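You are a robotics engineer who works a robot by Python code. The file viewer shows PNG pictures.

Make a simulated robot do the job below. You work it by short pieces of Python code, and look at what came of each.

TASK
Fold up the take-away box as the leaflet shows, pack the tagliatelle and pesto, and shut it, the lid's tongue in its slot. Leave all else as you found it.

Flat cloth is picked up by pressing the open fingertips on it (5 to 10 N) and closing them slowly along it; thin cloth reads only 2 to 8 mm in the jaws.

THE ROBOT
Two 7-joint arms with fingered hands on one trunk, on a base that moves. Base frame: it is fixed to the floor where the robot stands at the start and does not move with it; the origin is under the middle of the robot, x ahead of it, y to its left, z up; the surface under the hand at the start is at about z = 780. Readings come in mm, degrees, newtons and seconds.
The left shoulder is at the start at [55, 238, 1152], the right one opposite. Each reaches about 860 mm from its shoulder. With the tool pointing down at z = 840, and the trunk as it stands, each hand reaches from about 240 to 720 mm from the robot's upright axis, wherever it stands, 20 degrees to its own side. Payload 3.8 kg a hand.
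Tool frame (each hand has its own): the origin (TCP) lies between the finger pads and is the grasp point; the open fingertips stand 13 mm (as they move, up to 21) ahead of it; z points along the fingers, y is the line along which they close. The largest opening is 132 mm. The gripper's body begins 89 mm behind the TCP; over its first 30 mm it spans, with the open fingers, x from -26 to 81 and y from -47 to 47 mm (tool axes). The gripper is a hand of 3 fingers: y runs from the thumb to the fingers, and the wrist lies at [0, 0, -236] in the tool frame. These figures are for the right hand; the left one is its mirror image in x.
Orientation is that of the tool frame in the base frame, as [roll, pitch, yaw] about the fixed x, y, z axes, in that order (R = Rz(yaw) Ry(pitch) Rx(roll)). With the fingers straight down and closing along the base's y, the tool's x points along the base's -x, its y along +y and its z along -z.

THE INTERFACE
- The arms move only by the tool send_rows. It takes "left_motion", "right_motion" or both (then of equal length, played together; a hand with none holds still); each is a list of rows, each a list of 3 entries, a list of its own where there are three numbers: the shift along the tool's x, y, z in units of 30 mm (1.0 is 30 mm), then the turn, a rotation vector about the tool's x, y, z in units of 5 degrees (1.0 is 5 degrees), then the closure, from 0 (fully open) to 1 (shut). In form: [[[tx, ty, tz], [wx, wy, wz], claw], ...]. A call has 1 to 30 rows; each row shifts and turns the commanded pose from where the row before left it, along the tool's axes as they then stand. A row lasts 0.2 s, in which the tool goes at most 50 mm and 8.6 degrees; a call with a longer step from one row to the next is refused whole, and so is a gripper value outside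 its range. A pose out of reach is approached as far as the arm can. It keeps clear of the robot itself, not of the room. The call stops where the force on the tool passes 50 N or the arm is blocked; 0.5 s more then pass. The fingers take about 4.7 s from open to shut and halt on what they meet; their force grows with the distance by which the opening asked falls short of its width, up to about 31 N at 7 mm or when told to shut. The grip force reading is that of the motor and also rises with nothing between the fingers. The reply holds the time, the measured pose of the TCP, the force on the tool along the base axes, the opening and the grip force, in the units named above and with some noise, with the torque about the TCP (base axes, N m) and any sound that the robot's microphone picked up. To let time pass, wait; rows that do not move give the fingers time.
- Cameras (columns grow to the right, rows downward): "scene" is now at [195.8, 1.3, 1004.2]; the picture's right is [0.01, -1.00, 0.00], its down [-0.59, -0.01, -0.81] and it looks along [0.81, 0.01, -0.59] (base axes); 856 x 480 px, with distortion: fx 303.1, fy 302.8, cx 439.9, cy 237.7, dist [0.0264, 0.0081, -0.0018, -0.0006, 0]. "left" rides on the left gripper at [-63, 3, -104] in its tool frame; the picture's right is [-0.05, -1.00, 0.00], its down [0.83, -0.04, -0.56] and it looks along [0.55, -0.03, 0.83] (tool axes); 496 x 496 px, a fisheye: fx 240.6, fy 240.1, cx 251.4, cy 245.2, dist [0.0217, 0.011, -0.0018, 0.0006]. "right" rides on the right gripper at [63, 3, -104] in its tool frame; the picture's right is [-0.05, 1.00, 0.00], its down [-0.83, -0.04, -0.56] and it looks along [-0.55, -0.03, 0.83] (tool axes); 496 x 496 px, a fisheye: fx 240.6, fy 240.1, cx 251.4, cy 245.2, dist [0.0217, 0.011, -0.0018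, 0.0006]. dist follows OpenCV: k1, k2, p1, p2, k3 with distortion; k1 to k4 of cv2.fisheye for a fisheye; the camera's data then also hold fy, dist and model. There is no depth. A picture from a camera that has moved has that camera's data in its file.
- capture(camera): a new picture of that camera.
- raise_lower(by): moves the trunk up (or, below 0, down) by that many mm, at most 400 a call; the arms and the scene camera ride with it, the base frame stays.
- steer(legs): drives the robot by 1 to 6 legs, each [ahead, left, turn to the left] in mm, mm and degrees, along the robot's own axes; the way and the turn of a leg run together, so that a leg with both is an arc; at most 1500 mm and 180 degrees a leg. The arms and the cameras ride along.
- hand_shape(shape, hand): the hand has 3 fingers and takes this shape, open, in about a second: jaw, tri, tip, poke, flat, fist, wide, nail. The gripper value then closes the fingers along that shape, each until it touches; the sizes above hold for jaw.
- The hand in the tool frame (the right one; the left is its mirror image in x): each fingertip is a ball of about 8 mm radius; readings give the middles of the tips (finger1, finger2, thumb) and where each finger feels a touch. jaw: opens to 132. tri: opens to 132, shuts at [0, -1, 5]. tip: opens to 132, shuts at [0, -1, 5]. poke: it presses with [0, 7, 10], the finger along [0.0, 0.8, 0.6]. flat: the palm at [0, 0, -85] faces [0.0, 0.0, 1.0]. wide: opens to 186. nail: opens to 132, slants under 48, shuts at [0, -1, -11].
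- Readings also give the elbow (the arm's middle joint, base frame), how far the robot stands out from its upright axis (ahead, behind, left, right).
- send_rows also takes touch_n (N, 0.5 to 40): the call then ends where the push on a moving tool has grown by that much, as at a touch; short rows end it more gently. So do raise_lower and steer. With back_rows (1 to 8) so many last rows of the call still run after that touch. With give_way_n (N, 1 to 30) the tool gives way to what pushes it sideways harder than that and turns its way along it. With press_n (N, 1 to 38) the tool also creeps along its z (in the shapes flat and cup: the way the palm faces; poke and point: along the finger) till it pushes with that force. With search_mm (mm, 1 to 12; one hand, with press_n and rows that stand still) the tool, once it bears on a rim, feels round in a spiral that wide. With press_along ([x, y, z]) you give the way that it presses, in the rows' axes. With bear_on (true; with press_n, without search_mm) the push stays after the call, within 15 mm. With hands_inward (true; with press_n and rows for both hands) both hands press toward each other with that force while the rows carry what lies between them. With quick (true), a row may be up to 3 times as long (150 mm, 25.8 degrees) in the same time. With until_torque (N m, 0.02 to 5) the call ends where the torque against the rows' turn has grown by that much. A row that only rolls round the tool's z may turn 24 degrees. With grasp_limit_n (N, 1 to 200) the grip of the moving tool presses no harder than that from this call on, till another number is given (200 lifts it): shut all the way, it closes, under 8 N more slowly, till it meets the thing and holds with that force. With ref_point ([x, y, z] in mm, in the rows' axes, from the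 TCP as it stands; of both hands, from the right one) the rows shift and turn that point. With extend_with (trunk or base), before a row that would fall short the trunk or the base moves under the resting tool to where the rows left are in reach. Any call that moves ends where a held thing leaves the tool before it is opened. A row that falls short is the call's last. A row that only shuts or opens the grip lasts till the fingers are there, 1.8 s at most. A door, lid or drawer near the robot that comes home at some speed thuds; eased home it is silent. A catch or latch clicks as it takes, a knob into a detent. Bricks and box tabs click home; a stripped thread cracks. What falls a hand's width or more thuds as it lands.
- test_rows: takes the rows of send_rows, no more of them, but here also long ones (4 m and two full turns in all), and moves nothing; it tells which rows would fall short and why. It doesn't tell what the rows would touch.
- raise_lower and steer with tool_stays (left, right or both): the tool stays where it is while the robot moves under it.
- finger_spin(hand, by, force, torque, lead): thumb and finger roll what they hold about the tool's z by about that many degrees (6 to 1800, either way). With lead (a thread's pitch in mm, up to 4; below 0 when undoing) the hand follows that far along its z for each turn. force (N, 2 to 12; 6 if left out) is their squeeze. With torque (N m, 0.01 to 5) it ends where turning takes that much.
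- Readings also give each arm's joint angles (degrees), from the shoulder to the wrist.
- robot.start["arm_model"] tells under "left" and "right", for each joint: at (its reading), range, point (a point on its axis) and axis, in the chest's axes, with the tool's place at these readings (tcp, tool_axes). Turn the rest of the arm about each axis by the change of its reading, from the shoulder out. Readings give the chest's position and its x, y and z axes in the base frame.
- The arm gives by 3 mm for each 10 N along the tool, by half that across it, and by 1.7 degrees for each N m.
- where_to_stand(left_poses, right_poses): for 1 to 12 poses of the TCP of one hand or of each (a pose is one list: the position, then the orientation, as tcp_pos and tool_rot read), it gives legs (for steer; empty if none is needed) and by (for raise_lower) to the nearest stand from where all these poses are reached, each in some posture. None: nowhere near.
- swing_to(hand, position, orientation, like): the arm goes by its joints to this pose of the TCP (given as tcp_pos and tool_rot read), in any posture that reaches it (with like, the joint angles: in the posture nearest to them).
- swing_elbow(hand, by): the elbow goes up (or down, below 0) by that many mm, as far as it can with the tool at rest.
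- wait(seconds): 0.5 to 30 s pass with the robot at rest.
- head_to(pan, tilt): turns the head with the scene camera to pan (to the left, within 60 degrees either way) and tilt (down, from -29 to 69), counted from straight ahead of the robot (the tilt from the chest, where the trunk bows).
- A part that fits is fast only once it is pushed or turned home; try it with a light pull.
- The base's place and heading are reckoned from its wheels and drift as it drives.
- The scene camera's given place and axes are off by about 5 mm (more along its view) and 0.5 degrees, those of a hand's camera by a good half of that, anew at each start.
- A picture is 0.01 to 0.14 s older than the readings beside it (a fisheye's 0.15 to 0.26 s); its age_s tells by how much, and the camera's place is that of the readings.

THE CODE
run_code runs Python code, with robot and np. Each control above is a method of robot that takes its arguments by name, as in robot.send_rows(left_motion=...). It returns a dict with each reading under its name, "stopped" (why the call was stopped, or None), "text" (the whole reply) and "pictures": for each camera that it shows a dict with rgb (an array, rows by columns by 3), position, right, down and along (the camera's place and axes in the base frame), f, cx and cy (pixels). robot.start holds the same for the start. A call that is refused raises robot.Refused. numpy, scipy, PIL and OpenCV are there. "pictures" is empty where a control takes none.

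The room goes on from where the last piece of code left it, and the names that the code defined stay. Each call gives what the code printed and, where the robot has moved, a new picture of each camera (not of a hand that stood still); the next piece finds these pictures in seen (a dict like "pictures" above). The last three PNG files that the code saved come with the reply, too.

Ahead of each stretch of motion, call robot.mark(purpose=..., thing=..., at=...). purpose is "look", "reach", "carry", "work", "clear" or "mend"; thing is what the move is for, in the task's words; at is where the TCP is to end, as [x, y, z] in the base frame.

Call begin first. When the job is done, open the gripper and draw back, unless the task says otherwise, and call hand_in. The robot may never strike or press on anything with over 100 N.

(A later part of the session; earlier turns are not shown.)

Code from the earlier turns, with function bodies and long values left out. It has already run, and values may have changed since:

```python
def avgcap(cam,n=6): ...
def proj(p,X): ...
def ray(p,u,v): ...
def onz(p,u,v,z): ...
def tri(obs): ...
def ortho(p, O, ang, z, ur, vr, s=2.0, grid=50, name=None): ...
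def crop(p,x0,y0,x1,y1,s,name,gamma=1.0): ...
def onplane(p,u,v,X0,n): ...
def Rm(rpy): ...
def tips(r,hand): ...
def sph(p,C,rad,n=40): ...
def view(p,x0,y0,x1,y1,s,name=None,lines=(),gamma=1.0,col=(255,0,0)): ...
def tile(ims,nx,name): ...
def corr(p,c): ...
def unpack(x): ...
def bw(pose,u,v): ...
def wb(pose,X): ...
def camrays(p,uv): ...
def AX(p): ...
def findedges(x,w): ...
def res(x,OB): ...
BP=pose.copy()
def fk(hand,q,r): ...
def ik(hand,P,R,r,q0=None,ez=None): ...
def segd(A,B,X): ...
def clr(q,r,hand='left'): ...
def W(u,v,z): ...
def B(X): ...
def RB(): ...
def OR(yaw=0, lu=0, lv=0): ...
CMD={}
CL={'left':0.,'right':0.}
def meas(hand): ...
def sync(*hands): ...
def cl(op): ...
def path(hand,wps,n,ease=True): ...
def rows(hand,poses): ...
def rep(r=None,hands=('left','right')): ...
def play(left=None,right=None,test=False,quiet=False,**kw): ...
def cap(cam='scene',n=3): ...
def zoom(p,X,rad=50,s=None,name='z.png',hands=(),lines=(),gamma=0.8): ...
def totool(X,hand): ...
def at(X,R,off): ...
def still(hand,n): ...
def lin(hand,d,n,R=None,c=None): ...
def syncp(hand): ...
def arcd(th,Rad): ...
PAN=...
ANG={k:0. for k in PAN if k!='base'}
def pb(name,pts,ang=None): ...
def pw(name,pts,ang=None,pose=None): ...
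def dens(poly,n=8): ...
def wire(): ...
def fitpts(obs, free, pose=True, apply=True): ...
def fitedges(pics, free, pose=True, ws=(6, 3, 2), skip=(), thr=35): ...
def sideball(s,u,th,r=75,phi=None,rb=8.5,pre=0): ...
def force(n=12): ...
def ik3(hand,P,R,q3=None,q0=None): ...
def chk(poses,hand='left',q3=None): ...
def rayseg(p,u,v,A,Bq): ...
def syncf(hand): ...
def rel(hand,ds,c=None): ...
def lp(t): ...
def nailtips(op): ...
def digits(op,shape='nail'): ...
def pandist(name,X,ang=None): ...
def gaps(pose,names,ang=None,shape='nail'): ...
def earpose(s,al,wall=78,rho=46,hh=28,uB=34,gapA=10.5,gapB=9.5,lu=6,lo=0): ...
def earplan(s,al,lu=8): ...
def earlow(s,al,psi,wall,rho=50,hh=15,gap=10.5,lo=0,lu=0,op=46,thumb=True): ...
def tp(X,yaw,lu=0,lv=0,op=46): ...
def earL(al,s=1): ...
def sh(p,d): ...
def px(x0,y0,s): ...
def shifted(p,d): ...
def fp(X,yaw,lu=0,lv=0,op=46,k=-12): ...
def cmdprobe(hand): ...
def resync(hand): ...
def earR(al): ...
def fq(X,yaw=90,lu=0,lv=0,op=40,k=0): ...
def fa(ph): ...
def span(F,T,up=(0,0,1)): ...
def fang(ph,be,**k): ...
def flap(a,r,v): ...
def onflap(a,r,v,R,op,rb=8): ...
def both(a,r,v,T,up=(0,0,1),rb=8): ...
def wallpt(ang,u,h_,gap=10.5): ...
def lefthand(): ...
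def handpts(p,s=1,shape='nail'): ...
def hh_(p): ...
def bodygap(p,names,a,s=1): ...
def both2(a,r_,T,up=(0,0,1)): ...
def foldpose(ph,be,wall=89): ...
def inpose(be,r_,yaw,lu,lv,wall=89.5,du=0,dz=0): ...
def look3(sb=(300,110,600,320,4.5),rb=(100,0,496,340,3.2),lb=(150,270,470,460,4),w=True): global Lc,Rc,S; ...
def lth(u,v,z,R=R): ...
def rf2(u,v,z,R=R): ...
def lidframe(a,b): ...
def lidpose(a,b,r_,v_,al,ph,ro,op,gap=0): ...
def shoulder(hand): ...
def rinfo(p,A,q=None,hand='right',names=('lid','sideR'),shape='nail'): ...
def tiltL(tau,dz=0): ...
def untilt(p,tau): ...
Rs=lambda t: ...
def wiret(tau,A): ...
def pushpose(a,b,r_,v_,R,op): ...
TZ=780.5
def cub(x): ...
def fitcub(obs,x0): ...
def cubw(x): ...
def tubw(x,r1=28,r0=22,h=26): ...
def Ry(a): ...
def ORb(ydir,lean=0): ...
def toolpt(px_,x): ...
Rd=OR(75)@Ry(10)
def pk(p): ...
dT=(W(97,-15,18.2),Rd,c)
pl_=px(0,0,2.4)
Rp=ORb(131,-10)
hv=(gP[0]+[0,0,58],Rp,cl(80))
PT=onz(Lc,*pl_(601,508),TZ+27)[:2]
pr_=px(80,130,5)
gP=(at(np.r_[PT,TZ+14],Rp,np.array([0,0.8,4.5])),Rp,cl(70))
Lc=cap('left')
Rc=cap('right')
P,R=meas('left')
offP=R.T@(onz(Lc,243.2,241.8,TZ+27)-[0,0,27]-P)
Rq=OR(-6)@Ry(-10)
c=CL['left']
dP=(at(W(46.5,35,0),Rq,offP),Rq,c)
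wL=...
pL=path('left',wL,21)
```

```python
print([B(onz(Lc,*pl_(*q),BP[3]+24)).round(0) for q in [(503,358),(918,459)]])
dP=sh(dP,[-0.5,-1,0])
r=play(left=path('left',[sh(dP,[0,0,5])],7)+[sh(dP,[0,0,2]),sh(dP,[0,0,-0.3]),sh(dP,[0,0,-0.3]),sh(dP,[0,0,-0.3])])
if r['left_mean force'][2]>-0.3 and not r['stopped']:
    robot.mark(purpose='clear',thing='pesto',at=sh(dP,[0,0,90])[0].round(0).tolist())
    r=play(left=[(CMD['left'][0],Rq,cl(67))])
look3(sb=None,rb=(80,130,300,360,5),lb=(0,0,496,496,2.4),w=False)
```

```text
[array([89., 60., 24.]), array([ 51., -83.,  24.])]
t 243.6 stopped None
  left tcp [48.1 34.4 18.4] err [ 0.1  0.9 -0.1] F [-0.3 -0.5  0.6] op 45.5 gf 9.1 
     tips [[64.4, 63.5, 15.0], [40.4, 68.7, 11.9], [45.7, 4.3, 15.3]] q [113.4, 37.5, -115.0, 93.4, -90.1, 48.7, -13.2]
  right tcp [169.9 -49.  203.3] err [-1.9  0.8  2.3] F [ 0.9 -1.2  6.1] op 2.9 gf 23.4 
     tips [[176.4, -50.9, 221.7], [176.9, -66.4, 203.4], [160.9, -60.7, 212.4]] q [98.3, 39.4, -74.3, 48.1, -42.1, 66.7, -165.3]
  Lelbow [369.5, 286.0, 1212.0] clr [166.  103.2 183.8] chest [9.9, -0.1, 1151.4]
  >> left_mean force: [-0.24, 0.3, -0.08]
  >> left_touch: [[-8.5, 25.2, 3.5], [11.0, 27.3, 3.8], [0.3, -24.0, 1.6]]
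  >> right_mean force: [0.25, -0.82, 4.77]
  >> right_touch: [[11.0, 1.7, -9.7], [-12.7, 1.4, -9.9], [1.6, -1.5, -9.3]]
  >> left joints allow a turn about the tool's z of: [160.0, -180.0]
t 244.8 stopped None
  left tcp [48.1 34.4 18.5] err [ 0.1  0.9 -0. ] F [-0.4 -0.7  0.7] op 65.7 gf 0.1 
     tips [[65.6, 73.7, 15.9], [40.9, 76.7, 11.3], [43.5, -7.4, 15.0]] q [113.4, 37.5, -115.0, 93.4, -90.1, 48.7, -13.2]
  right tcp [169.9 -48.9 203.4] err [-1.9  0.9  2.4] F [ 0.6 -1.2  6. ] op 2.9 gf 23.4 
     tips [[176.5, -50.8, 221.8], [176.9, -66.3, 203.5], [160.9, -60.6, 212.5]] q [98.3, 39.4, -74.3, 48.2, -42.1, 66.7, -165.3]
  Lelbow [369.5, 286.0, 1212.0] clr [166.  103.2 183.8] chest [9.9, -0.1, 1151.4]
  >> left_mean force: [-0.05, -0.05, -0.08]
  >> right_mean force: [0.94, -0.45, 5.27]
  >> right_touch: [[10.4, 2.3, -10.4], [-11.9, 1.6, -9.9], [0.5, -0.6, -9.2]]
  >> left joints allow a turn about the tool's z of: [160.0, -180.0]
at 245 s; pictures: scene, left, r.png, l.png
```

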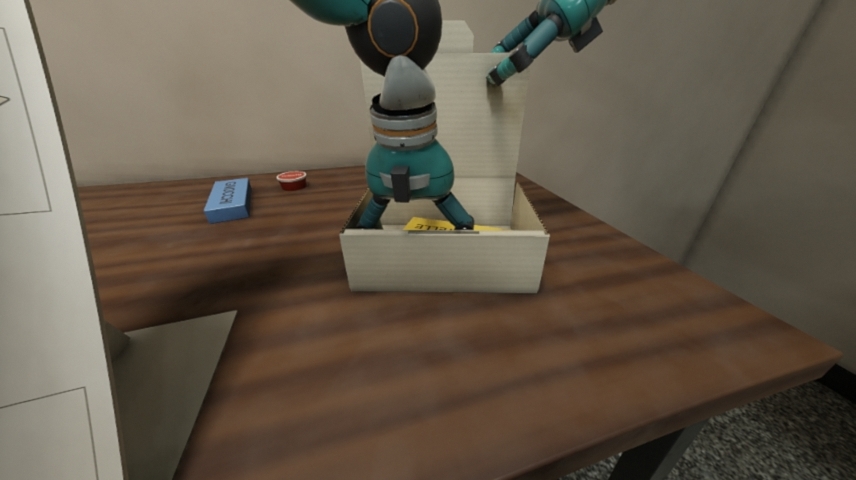

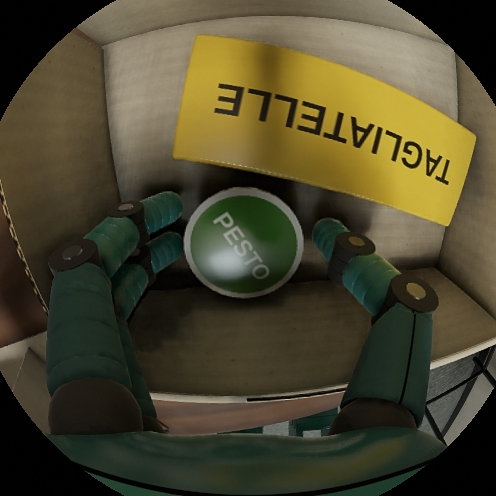

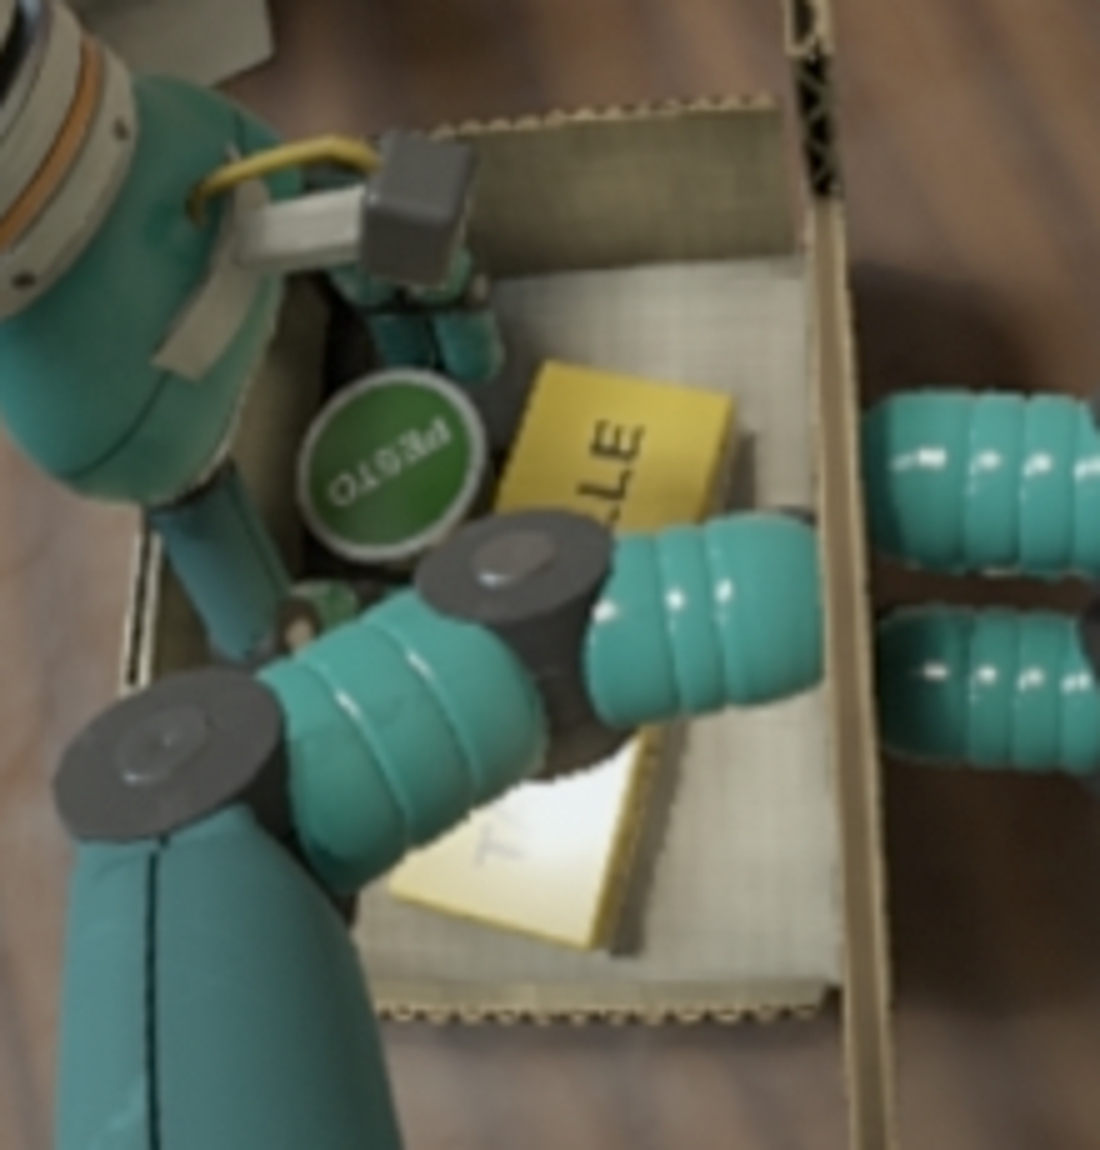

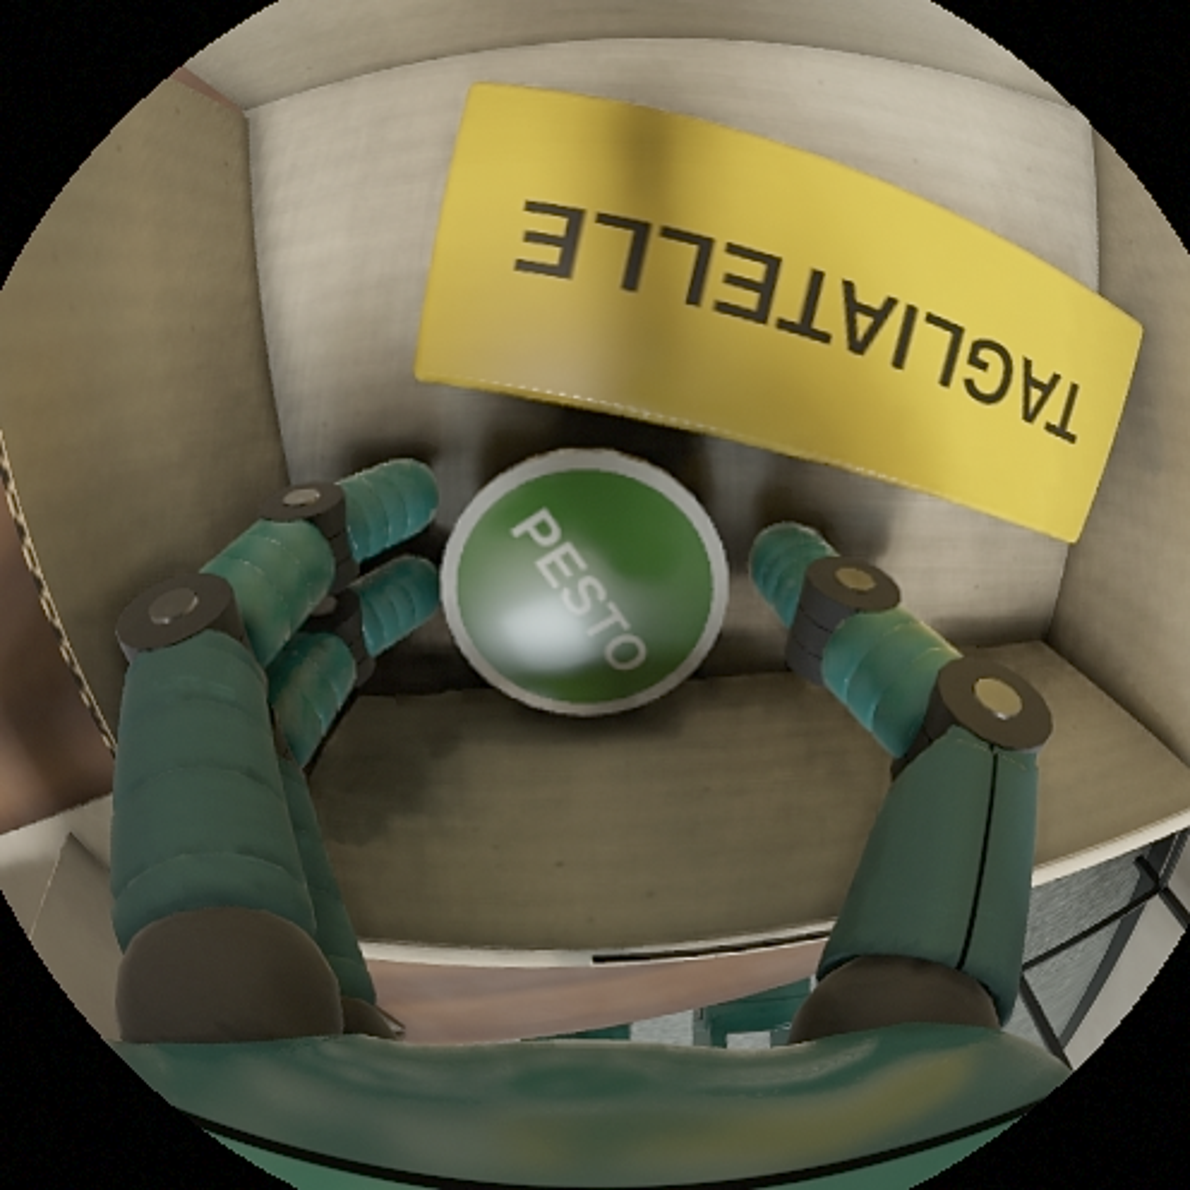

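```python
UT2=400.0
PAN['lid']=('back',(241.0,0),(0,-1),[(241.0,-106.7),(UT2,-106.7),(UT2,-34.0),(UT2,34.0),(UT2,106.7),(241.0,106.7)])
PAN['tongue']=('lid',(UT2,0),(0,-1),[(UT2,-34),(418,-34),(431.5,-22),(431.5,22),(418,34),(UT2,34)])
ANG.update(back=83.5,lid=7.5,tongue=0)
Ct=B(pw('lid',(UT2,0,-1.1))[0]); print(Ct)
th60=np.array([0,-39.,4.5]); Rt_=OR(90,-32)
def thp(u,v,z,R=Rt_,op=60): return (at(W(u,v,z),R,th60),R,cl(op))
def sweep(be,C=Ct,r_=23):
    a=np.radians(91+be); g_=np.interp(be,[90,130],[9.6,11.5])
    return thp(C[0]+r_*np.cos(a)+g_*np.sin(a),2,C[2]+r_*np.sin(a)-g_*np.cos(a))
wL=[(W(50,34,60),Rq,cl(67)),(W(48,33,112),OR(5)@Ry(-10),cl(67)),(W(62,22,205),OR(58,-18),cl(62)),thp(150,6,293),thp(184,2,288),thp(191,2,262)]
pL=path('left',wL,22)
RX,Rr=handpts((*meas('right'),cl(3)))
for p in pL[1::2]:
    X,r_=handpts(p,-1,'jaw'); print(B(p[0]).round(0),gaps(p,['lid','tongue','spine'],shape='jaw'),bodygap(p,['lid','tongue'],ANG,-1),'hands %.0f'%(np.linalg.norm(X[:,None]-RX[None],axis=2)-r_[:,None]-Rr[None]).min())
for be in (0,45,90,130,160):
    p=sweep(be); X,r_=handpts(p,-1,'jaw'); print(be,gaps(p,['lid','tongue'],dict(ANG,tongue=be),'jaw'),'hands %.0f'%(np.linalg.norm(X[:,None]-RX[None],axis=2)-r_[:,None]-Rr[None]).min())
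chk(pL[3::3]+[sweep(90),sweep(160),(W(25,0,115),OR(90,-30),0)])
play(left=pL+[sweep(b) for b in (0,45,90,130,160)],test=True)
print(max(np.linalg.norm(x[1])*5 for x in rows('left',pL)))
```

```text
[170.6  -0.  236. ]
[50. 34. 44.] {'lid': ['125@4', '101@4', '122@2'], 'tongue': ['170@15', '149@15', '161@15'], 'spine': ['18@7', '42@7', '18@7']} [58, 87] hands 88
[49. 33. 97.] {'lid': ['128@0', '104@0', '113@0'], 'tongue': ['150@15', '126@15', '133@15'], 'spine': ['23@0', '46@0', '35@0']} [58, 61] hands 81
[ 48.  32. 132.] {'lid': ['135@0', '112@0', '104@0'], 'tongue': ['149@15', '127@15', '118@10'], 'spine': ['42@0', '58@0', '63@0']} [63, 63] hands 76
[ 50.  30. 155.] {'lid': ['140@0', '118@0', '94@0'], 'tongue': ['153@15', '133@15', '98@8'], 'spine': ['59@0', '71@0', '89@0']} [76, 74] hands 60
[ 54.  27. 174.] {'lid': ['141@0', '123@0', '82@3'], 'tongue': ['155@15', '138@15', '83@8'], 'spine': ['75@0', '85@0', '113@0']} [91, 89] hands 54
[ 59.  24. 193.] {'lid': ['139@0', '124@0', '71@5'], 'tongue': ['150@0', '136@0', '71@8'], 'spine': ['92@0', '100@0', '136@0']} [108, 105] hands 55
[ 66.  20. 218.] {'lid': ['133@0', '122@0', '61@1'], 'tongue': ['137@0', '127@0', '60@3'], 'spine': ['115@0', '121@0', '165@0']} [128, 111] hands 58
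[ 81.  14. 251.] {'lid': ['115@0', '109@0', '50@0'], 'tongue': ['115@0', '109@0', '43@0'], 'spine': ['149@0', '152@0', '207@0']} [144, 122] hands 67
[106.   8. 275.] {'lid': ['88@0', '87@0', '52@0'], 'tongue': ['86@0', '85@0', '27@0'], 'spine': ['177@0', '178@0', '242@0']} [150, 125] hands 72
[149.   2. 271.] {'lid': ['43@0', '43@0', '44@0'], 'tongue': ['42@0', '42@0', '15@0'], 'spine': ['194@0', '194@0', '265@0']} [125, 97] hands 47
[156.   2. 245.] {'lid': ['36@0', '36@0', '23@0'], 'tongue': ['38@0', '38@0', '9@1'], 'spine': ['177@2', '177@2', '250@0']} [99, 72] hands 38
0 {'lid': ['47@0', '47@0', '15@0'], 'tongue': ['50@0', '50@0', '-2@1']} hands 41
45 {'lid': ['66@0', '66@0', '15@0'], 'tongue': ['57@0', '57@0', '-1@0']} hands 51
90 {'lid': ['80@0', '80@0', '16@0'], 'tongue': ['56@0', '56@0', '-1@0']} hands 49
130 {'lid': ['82@0', '82@0', '16@0'], 'tongue': ['61@0', '61@0', '0@0']} hands 46
160 {'lid': ['76@0', '76@0', '9@0'], 'tongue': ['68@0', '68@0', '-0@0']} hands 42
[48.5 33.5 97.5] [ 123.3   40.5 -115.    96.4  -80.4   53.4   -9.8] 0.0 [ 356.8  285.3 1272.1] [215.3 159.2 195. ]
[ 49.2  30.9 144.1] [ 129.2   42.7 -115.    98.9  -77.6   54.8    8.1] 0.0 [ 343.2  289.2 1304.4] [240.8 191.  198.1]
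[ 54.   27.1 173.6] [ 132.8   43.8 -115.   100.2  -77.8   55.2   28. ] 0.0 [ 333.7  290.2 1323.1] [254.9 211.  203.1]
[ 61.7  22.2 203.7] [ 136.3   43.7 -115.    99.8  -77.3   56.5   47.2] 0.0 [ 324.9  285.4 1340.2] [267.6 233.8 213.7]
[ 81.4  14.1 251.3] [ 141.    44.5 -115.   100.   -80.9   56.4   67.2] 0.0 [ 310.2  284.4 1362.6] [283.2 262.8 233.3]
[124.3   4.6 275.6] [ 141.    41.5 -115.    93.3  -85.    56.8   81.9] 0.0 [ 313.8  267.8 1361.4] [283.6 275.3 266.5]
[155.5   2.  245.1] [ 135.7   38.4 -115.    86.5  -86.8   54.8   79.4] 0.0 [ 332.7  257.1 1333.7] [265.2 252.8 275.4]
[112.    2.  228.3] [ 137.    40.4 -115.    97.7  -92.8   55.3   90.3] 0.0 [ 327.1  266.2 1341.6] [270.  242.9 246.4]
[116.8   2.  201.1] [ 133.6   39.2 -115.    97.1  -96.6   54.4   92.5] 0.0 [ 337.4  263.9 1323.9] [257.4 223.3 240.6]
[ 25.   0. 115.] [ 127.4   36.1 -115.   113.3 -112.8   58.4  116.5] 0.0 [ 354.2  255.3 1289.3] [231.4 173.3 202.2]
every row is in reach
left fingertips at the last pose, as now bent (base frame): [[551.0, 47.0, 958.0], [552.0, 23.0, 958.0], [622.0, 38.0, 1003.0]]
6.366946797919436
at 245 s; pictures: scene
```

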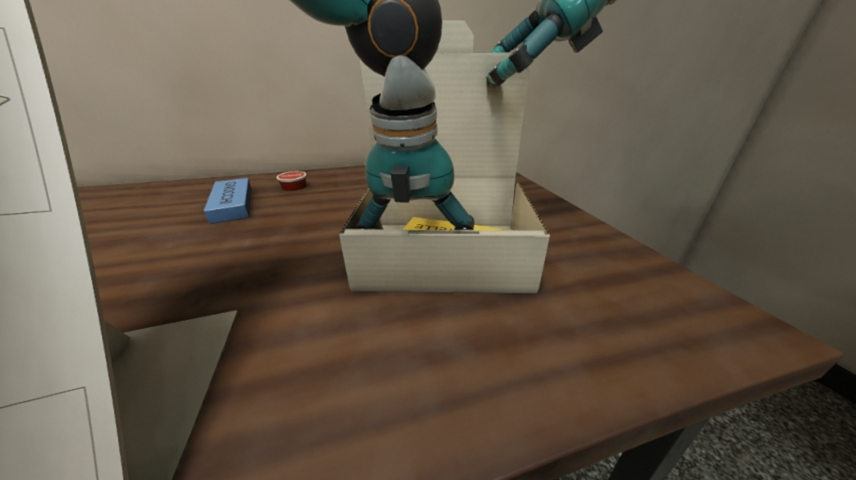

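```python
wL[-2:]=[thp(184,-3,288),thp(190,-5,262)]; pL=path('left',wL,20)
robot.mark(purpose='reach',thing="the lid's tongue",at=pL[-1][0].round(0).tolist())
r=play(left=pL)
look3(sb=(340,0,640,180,4.4),rb=(100,0,400,300,4),lb=(60,60,440,440,3.1))
```

```text
t 249.3 stopped None
  left tcp [153.5  -4.6 246.2] err [-1.   0.4  1.1] F [-0.  -0.4 -0.1] op 60.0 gf 0.0 
     tips [[124.0, 8.5, 222.8], [124.4, -17.0, 221.7], [188.6, -4.7, 263.8]] q [136.8, 37.9, -115.0, 86.7, -86.5, 55.0, 79.8]
  right tcp [170.1 -48.9 203.4] err [-1.7  0.8  2.4] F [ 1.1 -0.5  4. ] op 2.3 gf 24.1 
     tips [[176.6, -50.8, 221.8], [177.1, -66.3, 203.5], [161.1, -60.6, 212.5]] q [98.8, 40.0, -74.3, 49.0, -42.2, 66.4, -164.8]
  Lelbow [331.3, 254.4, 1335.8] clr [264.7 254.5 277.9] chest [11.4, 1.4, 1149.3]
  >> right_touch: [[11.3, 1.7, -9.9], [-11.9, 2.2, -9.9], [-0.2, -1.0, -9.2]]
  >> left joints allow a turn about the tool's z of: [250.0, -90.0]
at 249 s; pictures: scene, left, s.png, r.png, l.png
```

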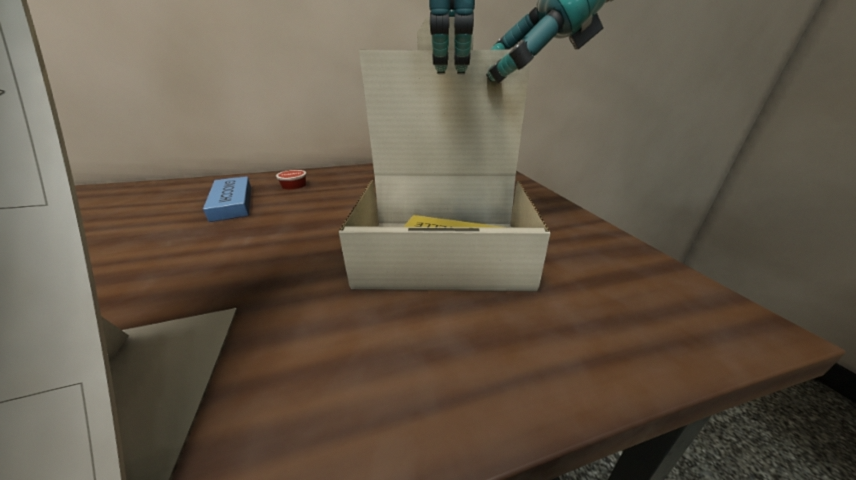

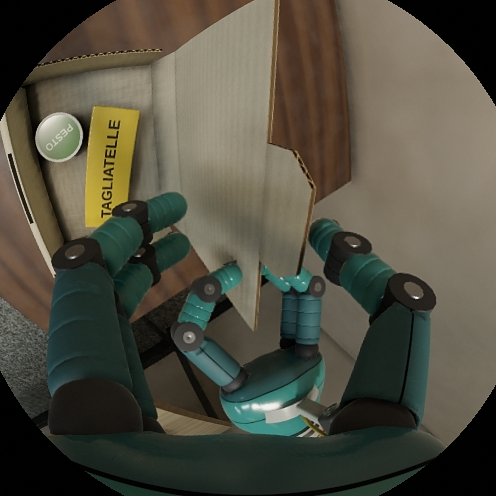

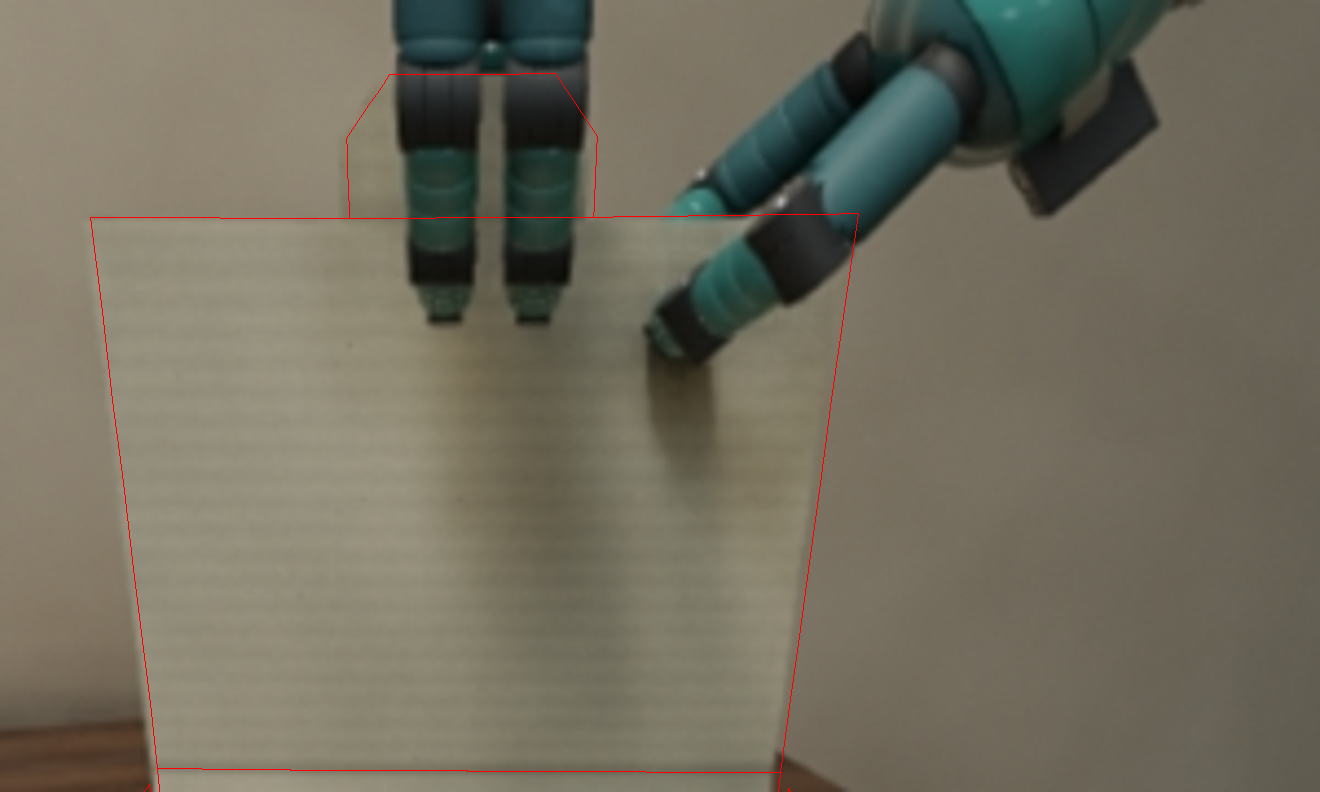

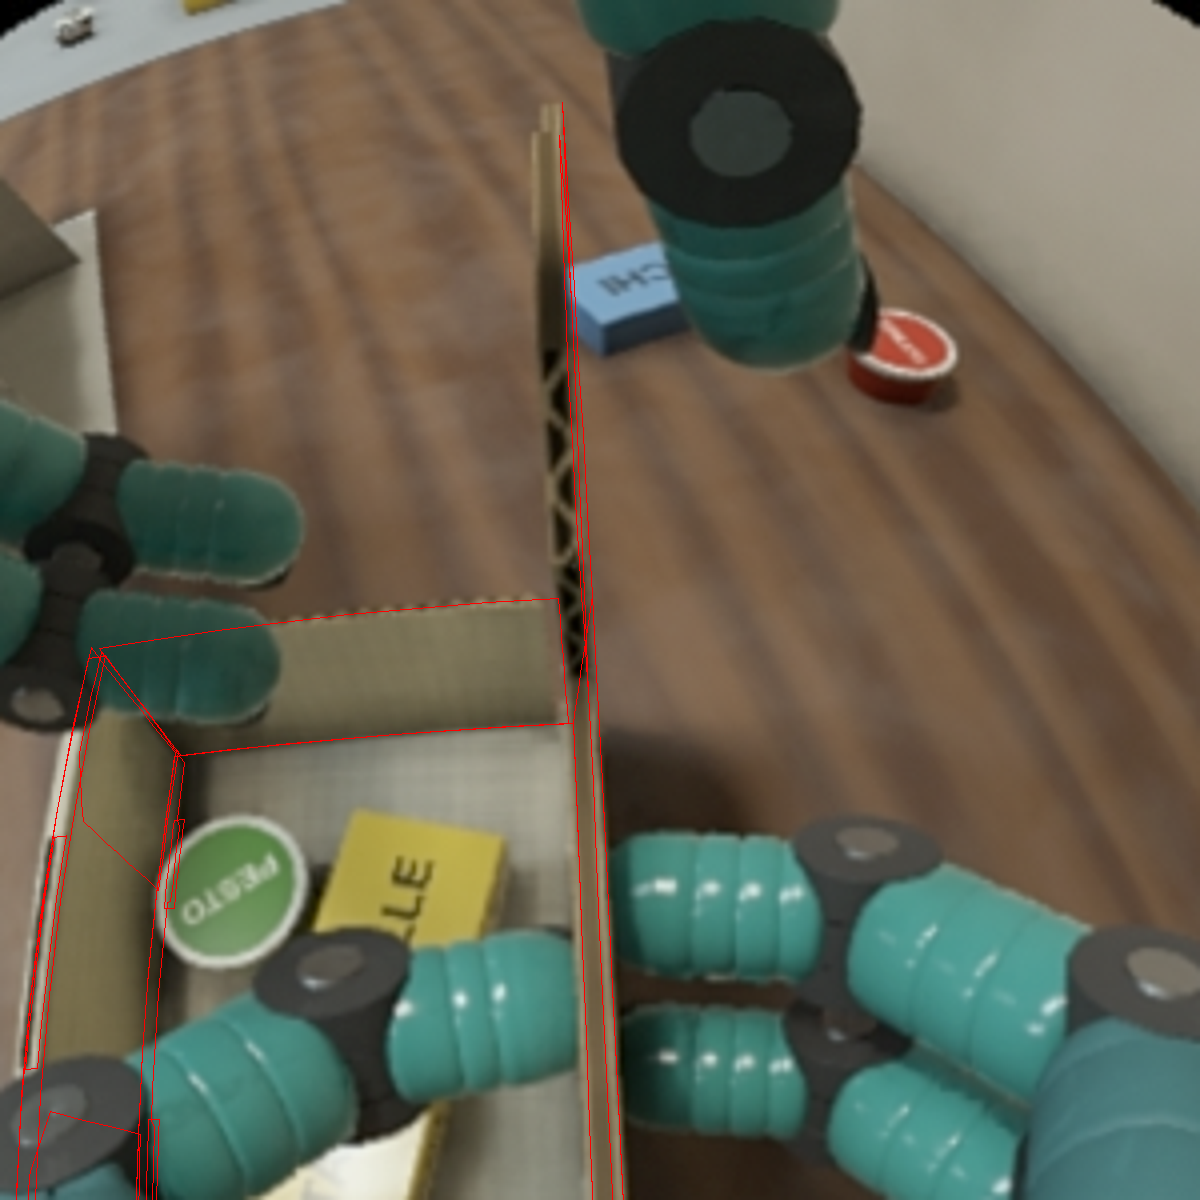

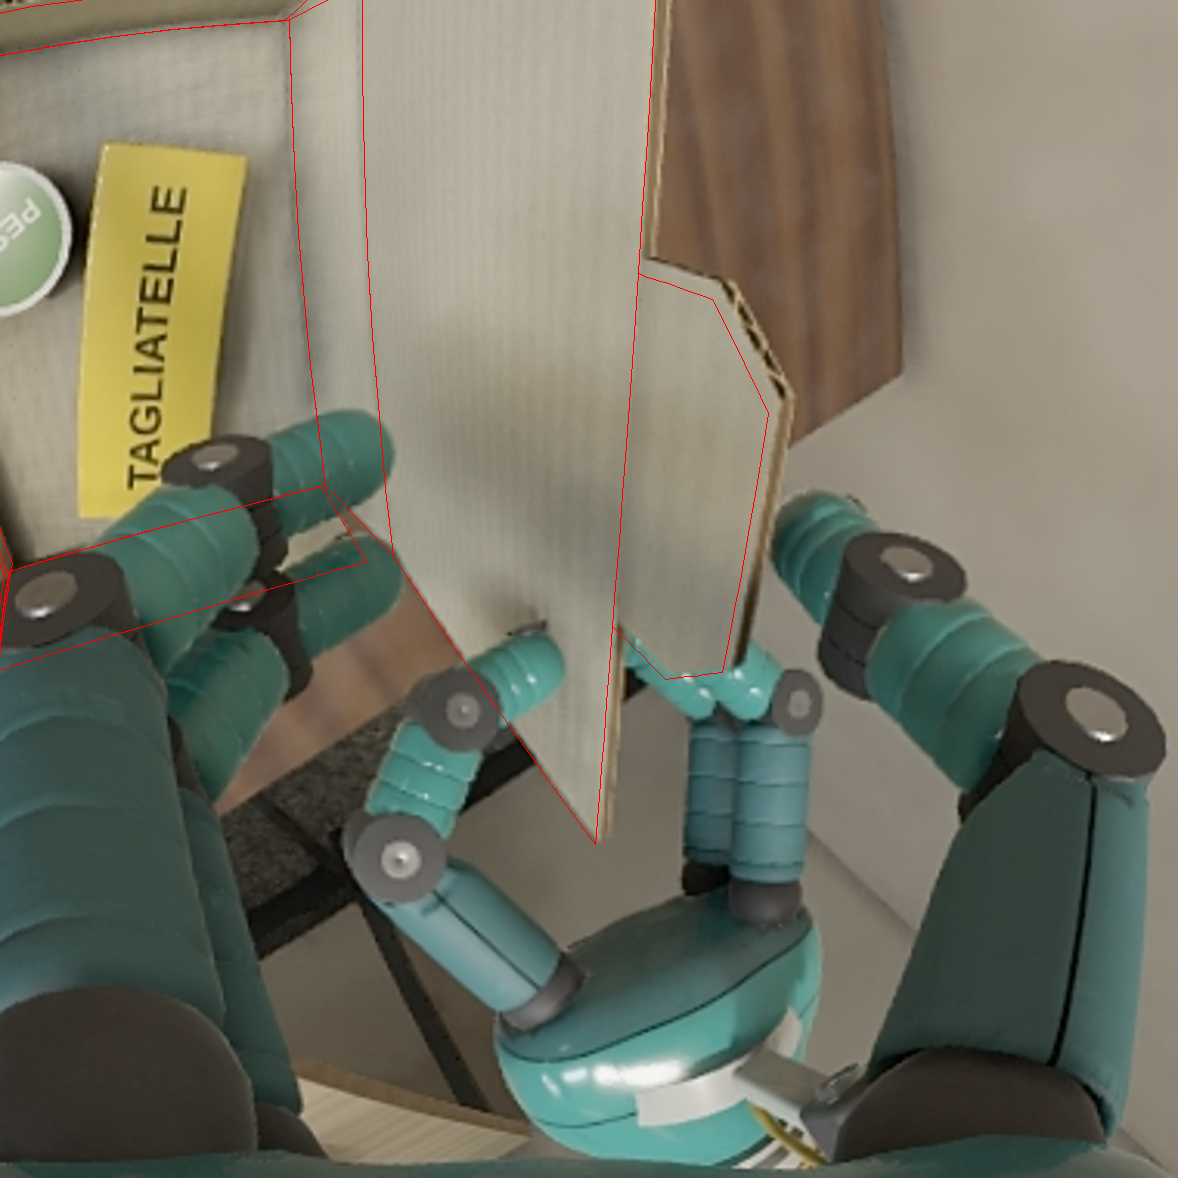

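```python
def sweep(be,r_=22.5):
    a=np.radians(91+be); g_=np.interp(be,[90,130],[9.6,11.])
    return thp(Ct[0]+0.7-1.5*np.sin(a)+r_*np.cos(a)+g_*np.sin(a),-5,Ct[2]-0.7+r_*np.sin(a)-g_*np.cos(a))
pL=path('left',[sweep(b) for b in range(0,151,15)],14)
robot.mark(purpose='work',thing="the lid's tongue, fold it",at=pL[-1][0].round(0).tolist())
r=play(left=pL)
ANG['tongue']=150
look3(sb=(300,0,640,320,3.6),rb=(100,0,400,300,4),lb=(60,60,440,440,3.1))
```

```text
t 252.6 stopped None
  left tcp [115.7  -4.6 204.8] err [-1.   0.4  0.7] F [-1.5  0.3  0.3] op 57.5 gf 0.0 
     tips [[86.2, 8.6, 181.4], [86.5, -16.9, 180.3], [148.6, -4.0, 220.5]] q [136.5, 37.4, -117.9, 96.8, -94.0, 52.1, 92.6]
  right tcp [170.5 -48.8 203.1] err [-1.3  0.9  2.1] F [3.2 0.6 5.5] op 2.1 gf 24.0 
     tips [[177.0, -50.7, 221.5], [177.5, -66.3, 203.2], [161.5, -60.6, 212.2]] q [98.3, 39.4, -74.2, 48.1, -42.1, 66.6, -165.4]
  Lelbow [335.4, 252.8, 1335.0] clr [265.4 232.7 246.7] chest [11.7, -0.3, 1150.2]
  >> left_touch: [-, -, [-4.8, -40.0, 14.3]]
  >> right_touch: [[11.2, 2.3, -9.8], [-12.2, 2.5, -9.3], [1.7, -0.7, -8.9]]
  >> left joints allow a turn about the tool's z of: [260.0, -80.0]
at 253 s; pictures: scene, left, s.png, r.png, l.png
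```

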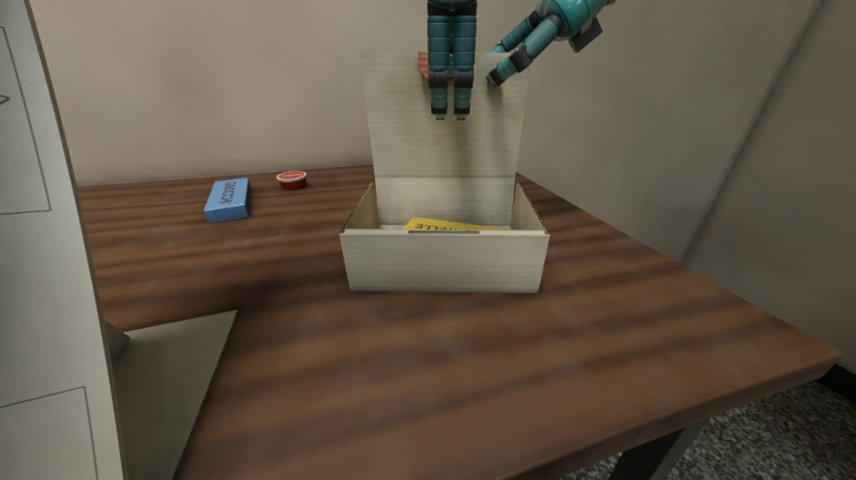

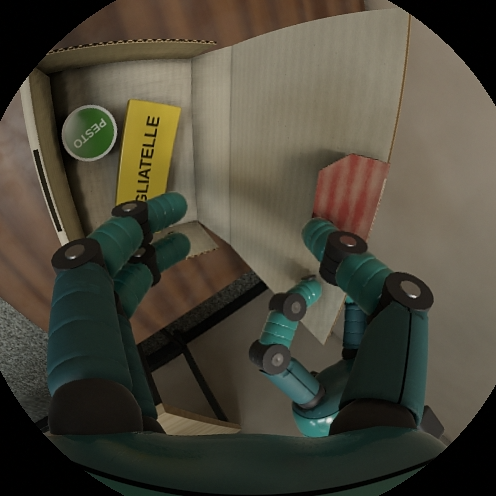

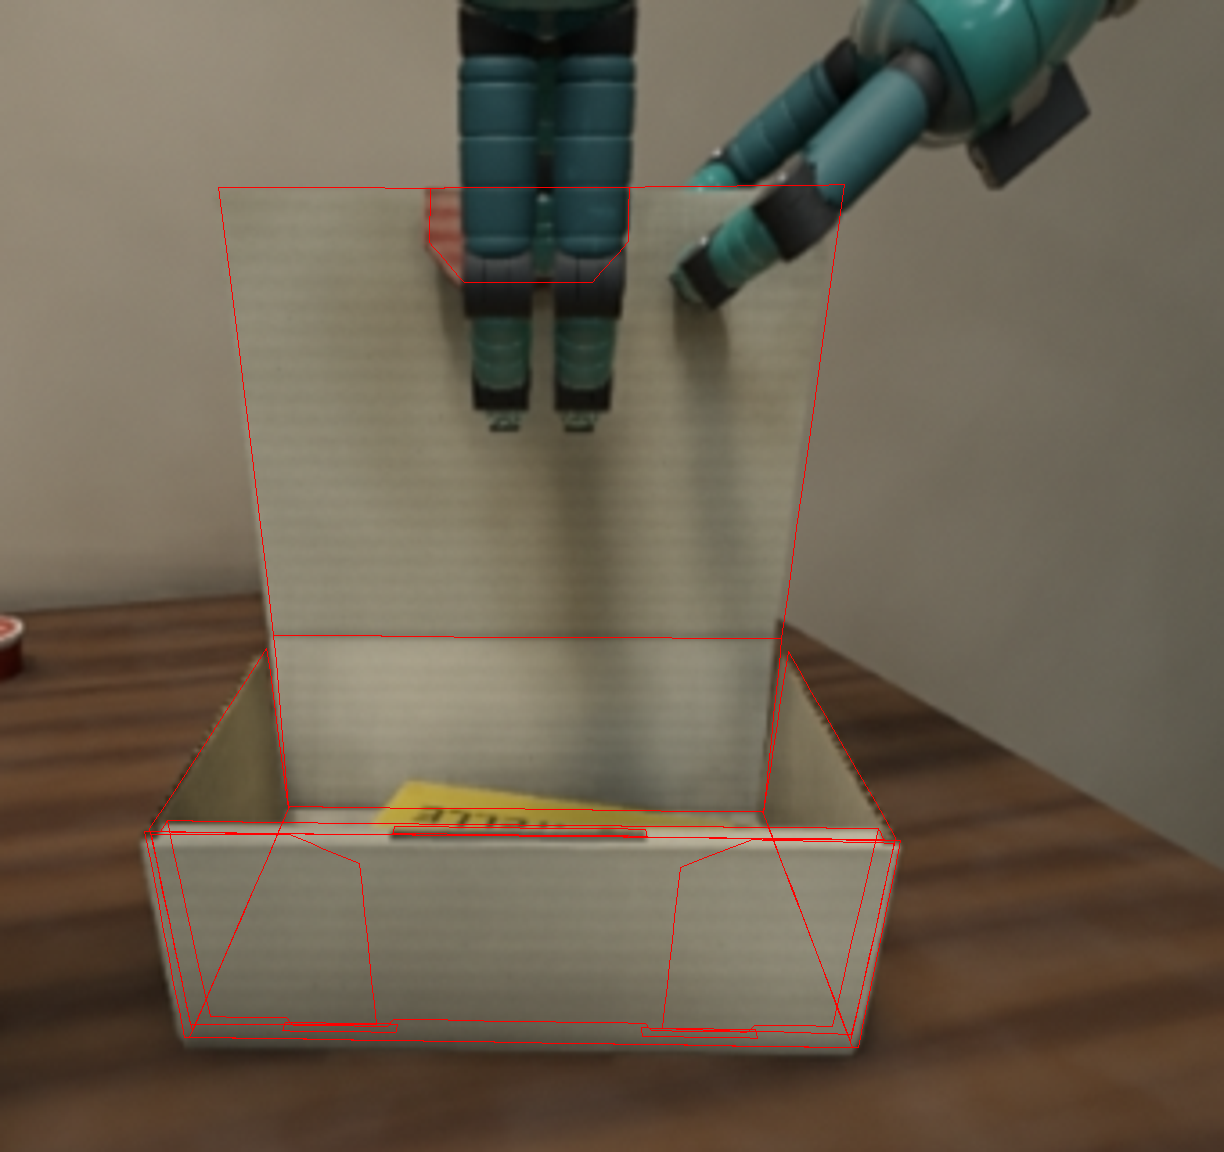

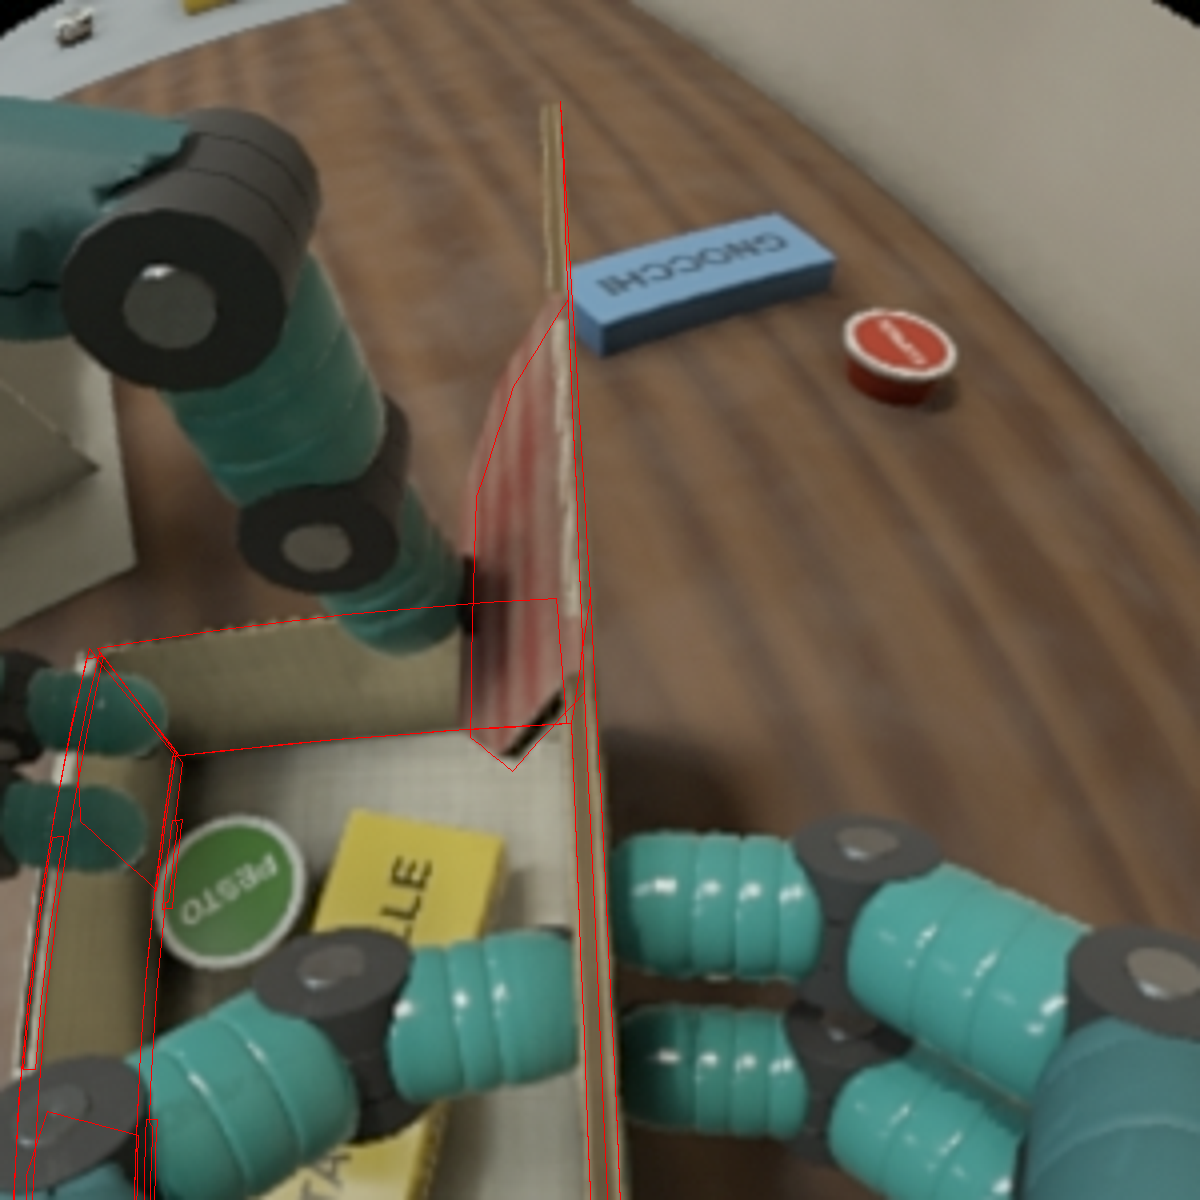

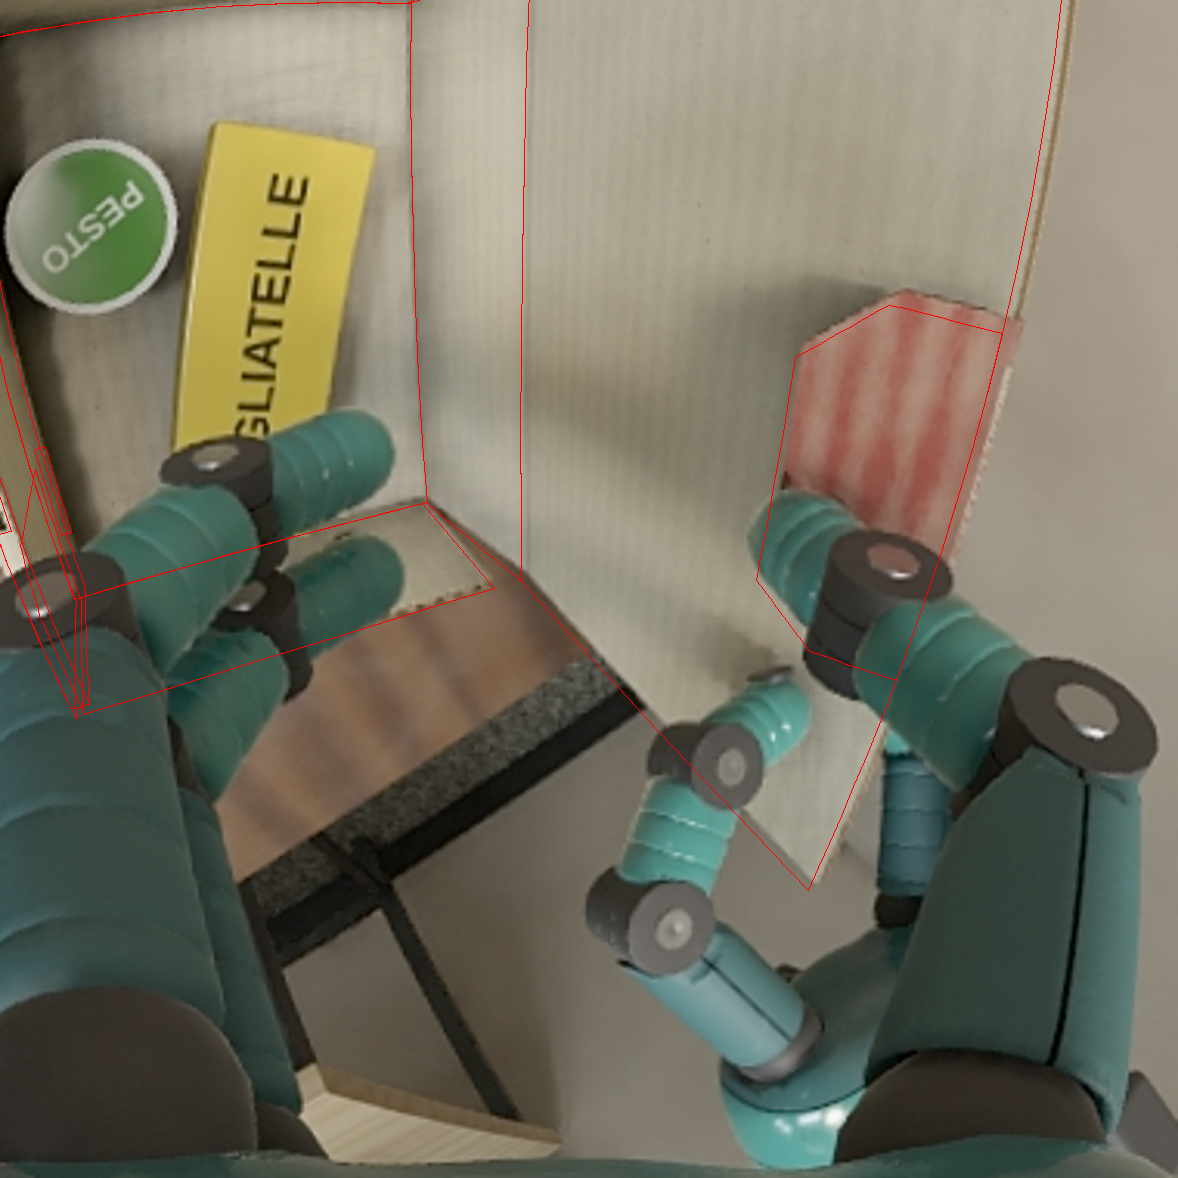

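```python
bs=thp(-17,8,64)
pL=path('left',[sweep(122),thp(122,-3,236),thp(55,3,175),thp(-14,7,105),thp(-24,8,80),bs],15)
for p in pL[8:]: print(B(p[0]).round(0),gaps(p,['front'],shape='jaw'),round((handpts(p,-1,'jaw')[0][:,2]-780.5).min()))
chk([bs]); chk([bs],q3=-100)
robot.mark(purpose='reach',thing='take-away box, steady its front wall',at=bs[0].round(0).tolist())
r=play(left=pL)
ANG['tongue']=80
look3(sb=(300,0,640,330,3.6),rb=(100,0,400,300,4),lb=(160,60,496,440,3.1))
```

```text
[-10.   5. 132.] {'front': ['42@0', '42@0', '68@0']} 110
[-26.   6. 118.] {'front': ['50@0', '50@0', '50@0']} 96
[-40.   6. 103.] {'front': ['61@0', '61@0', '34@0']} 81
[-51.   7.  86.] {'front': ['72@0', '72@0', '22@0']} 64
[-59.   8.  66.] {'front': ['80@0', '80@0', '16@0']} 45
[-57.   8.  54.] {'front': ['78@0', '78@0', '12@0']} 32
[-52.   8.  47.] {'front': ['74@0', '74@0', '8@0']} 25
[-52.5   8.   47.1] [ 120.6   28.4 -117.9  124.5 -129.1   68.1  139.2] 0.0 [ 371.6  224.  1239.4] [191.2 143.5 174.2]
[-52.5   8.   47.1] [ 101.9   35.1 -100.   124.9 -134.1   84.4  124.4] 0.0 [ 376.3  285.6 1151.4] [107.4  78.8 174.2]
t 256.1 stopped None
  left tcp [-53.8  10.1  47.8] err [-1.3  2.1  0.7] F [-0.8 -0.2 -0.5] op 60.3 gf 0.0 
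     tips [[-83.3, 23.2, 24.4], [-82.9, -2.3, 23.3], [-18.8, 9.4, 65.9]] q [126.2, 25.3, -122.9, 124.8, -128.5, 62.9, 143.9]
  right tcp [170.1 -48.9 203.3] err [-1.7  0.8  2.3] F [ 1.1 -0.1  4.8] op 2.1 gf 23.8 
     tips [[176.6, -50.8, 221.7], [177.1, -66.3, 203.4], [161.1, -60.6, 212.4]] q [98.6, 39.8, -74.2, 48.6, -42.2, 66.5, -165.0]
  Lelbow [362.7, 202.1, 1260.7] clr [213.6 160.7 172.6] chest [11.9, 0.1, 1149.0]
  >> right_touch: [[10.5, 3.1, -9.4], [-11.7, 2.1, -10.4], [0.9, -1.3, -8.3]]
  >> left joints allow a turn about the tool's z of: [350.0, -90.0]
at 256 s; pictures: scene, left, s.png, r.png, l.png
```

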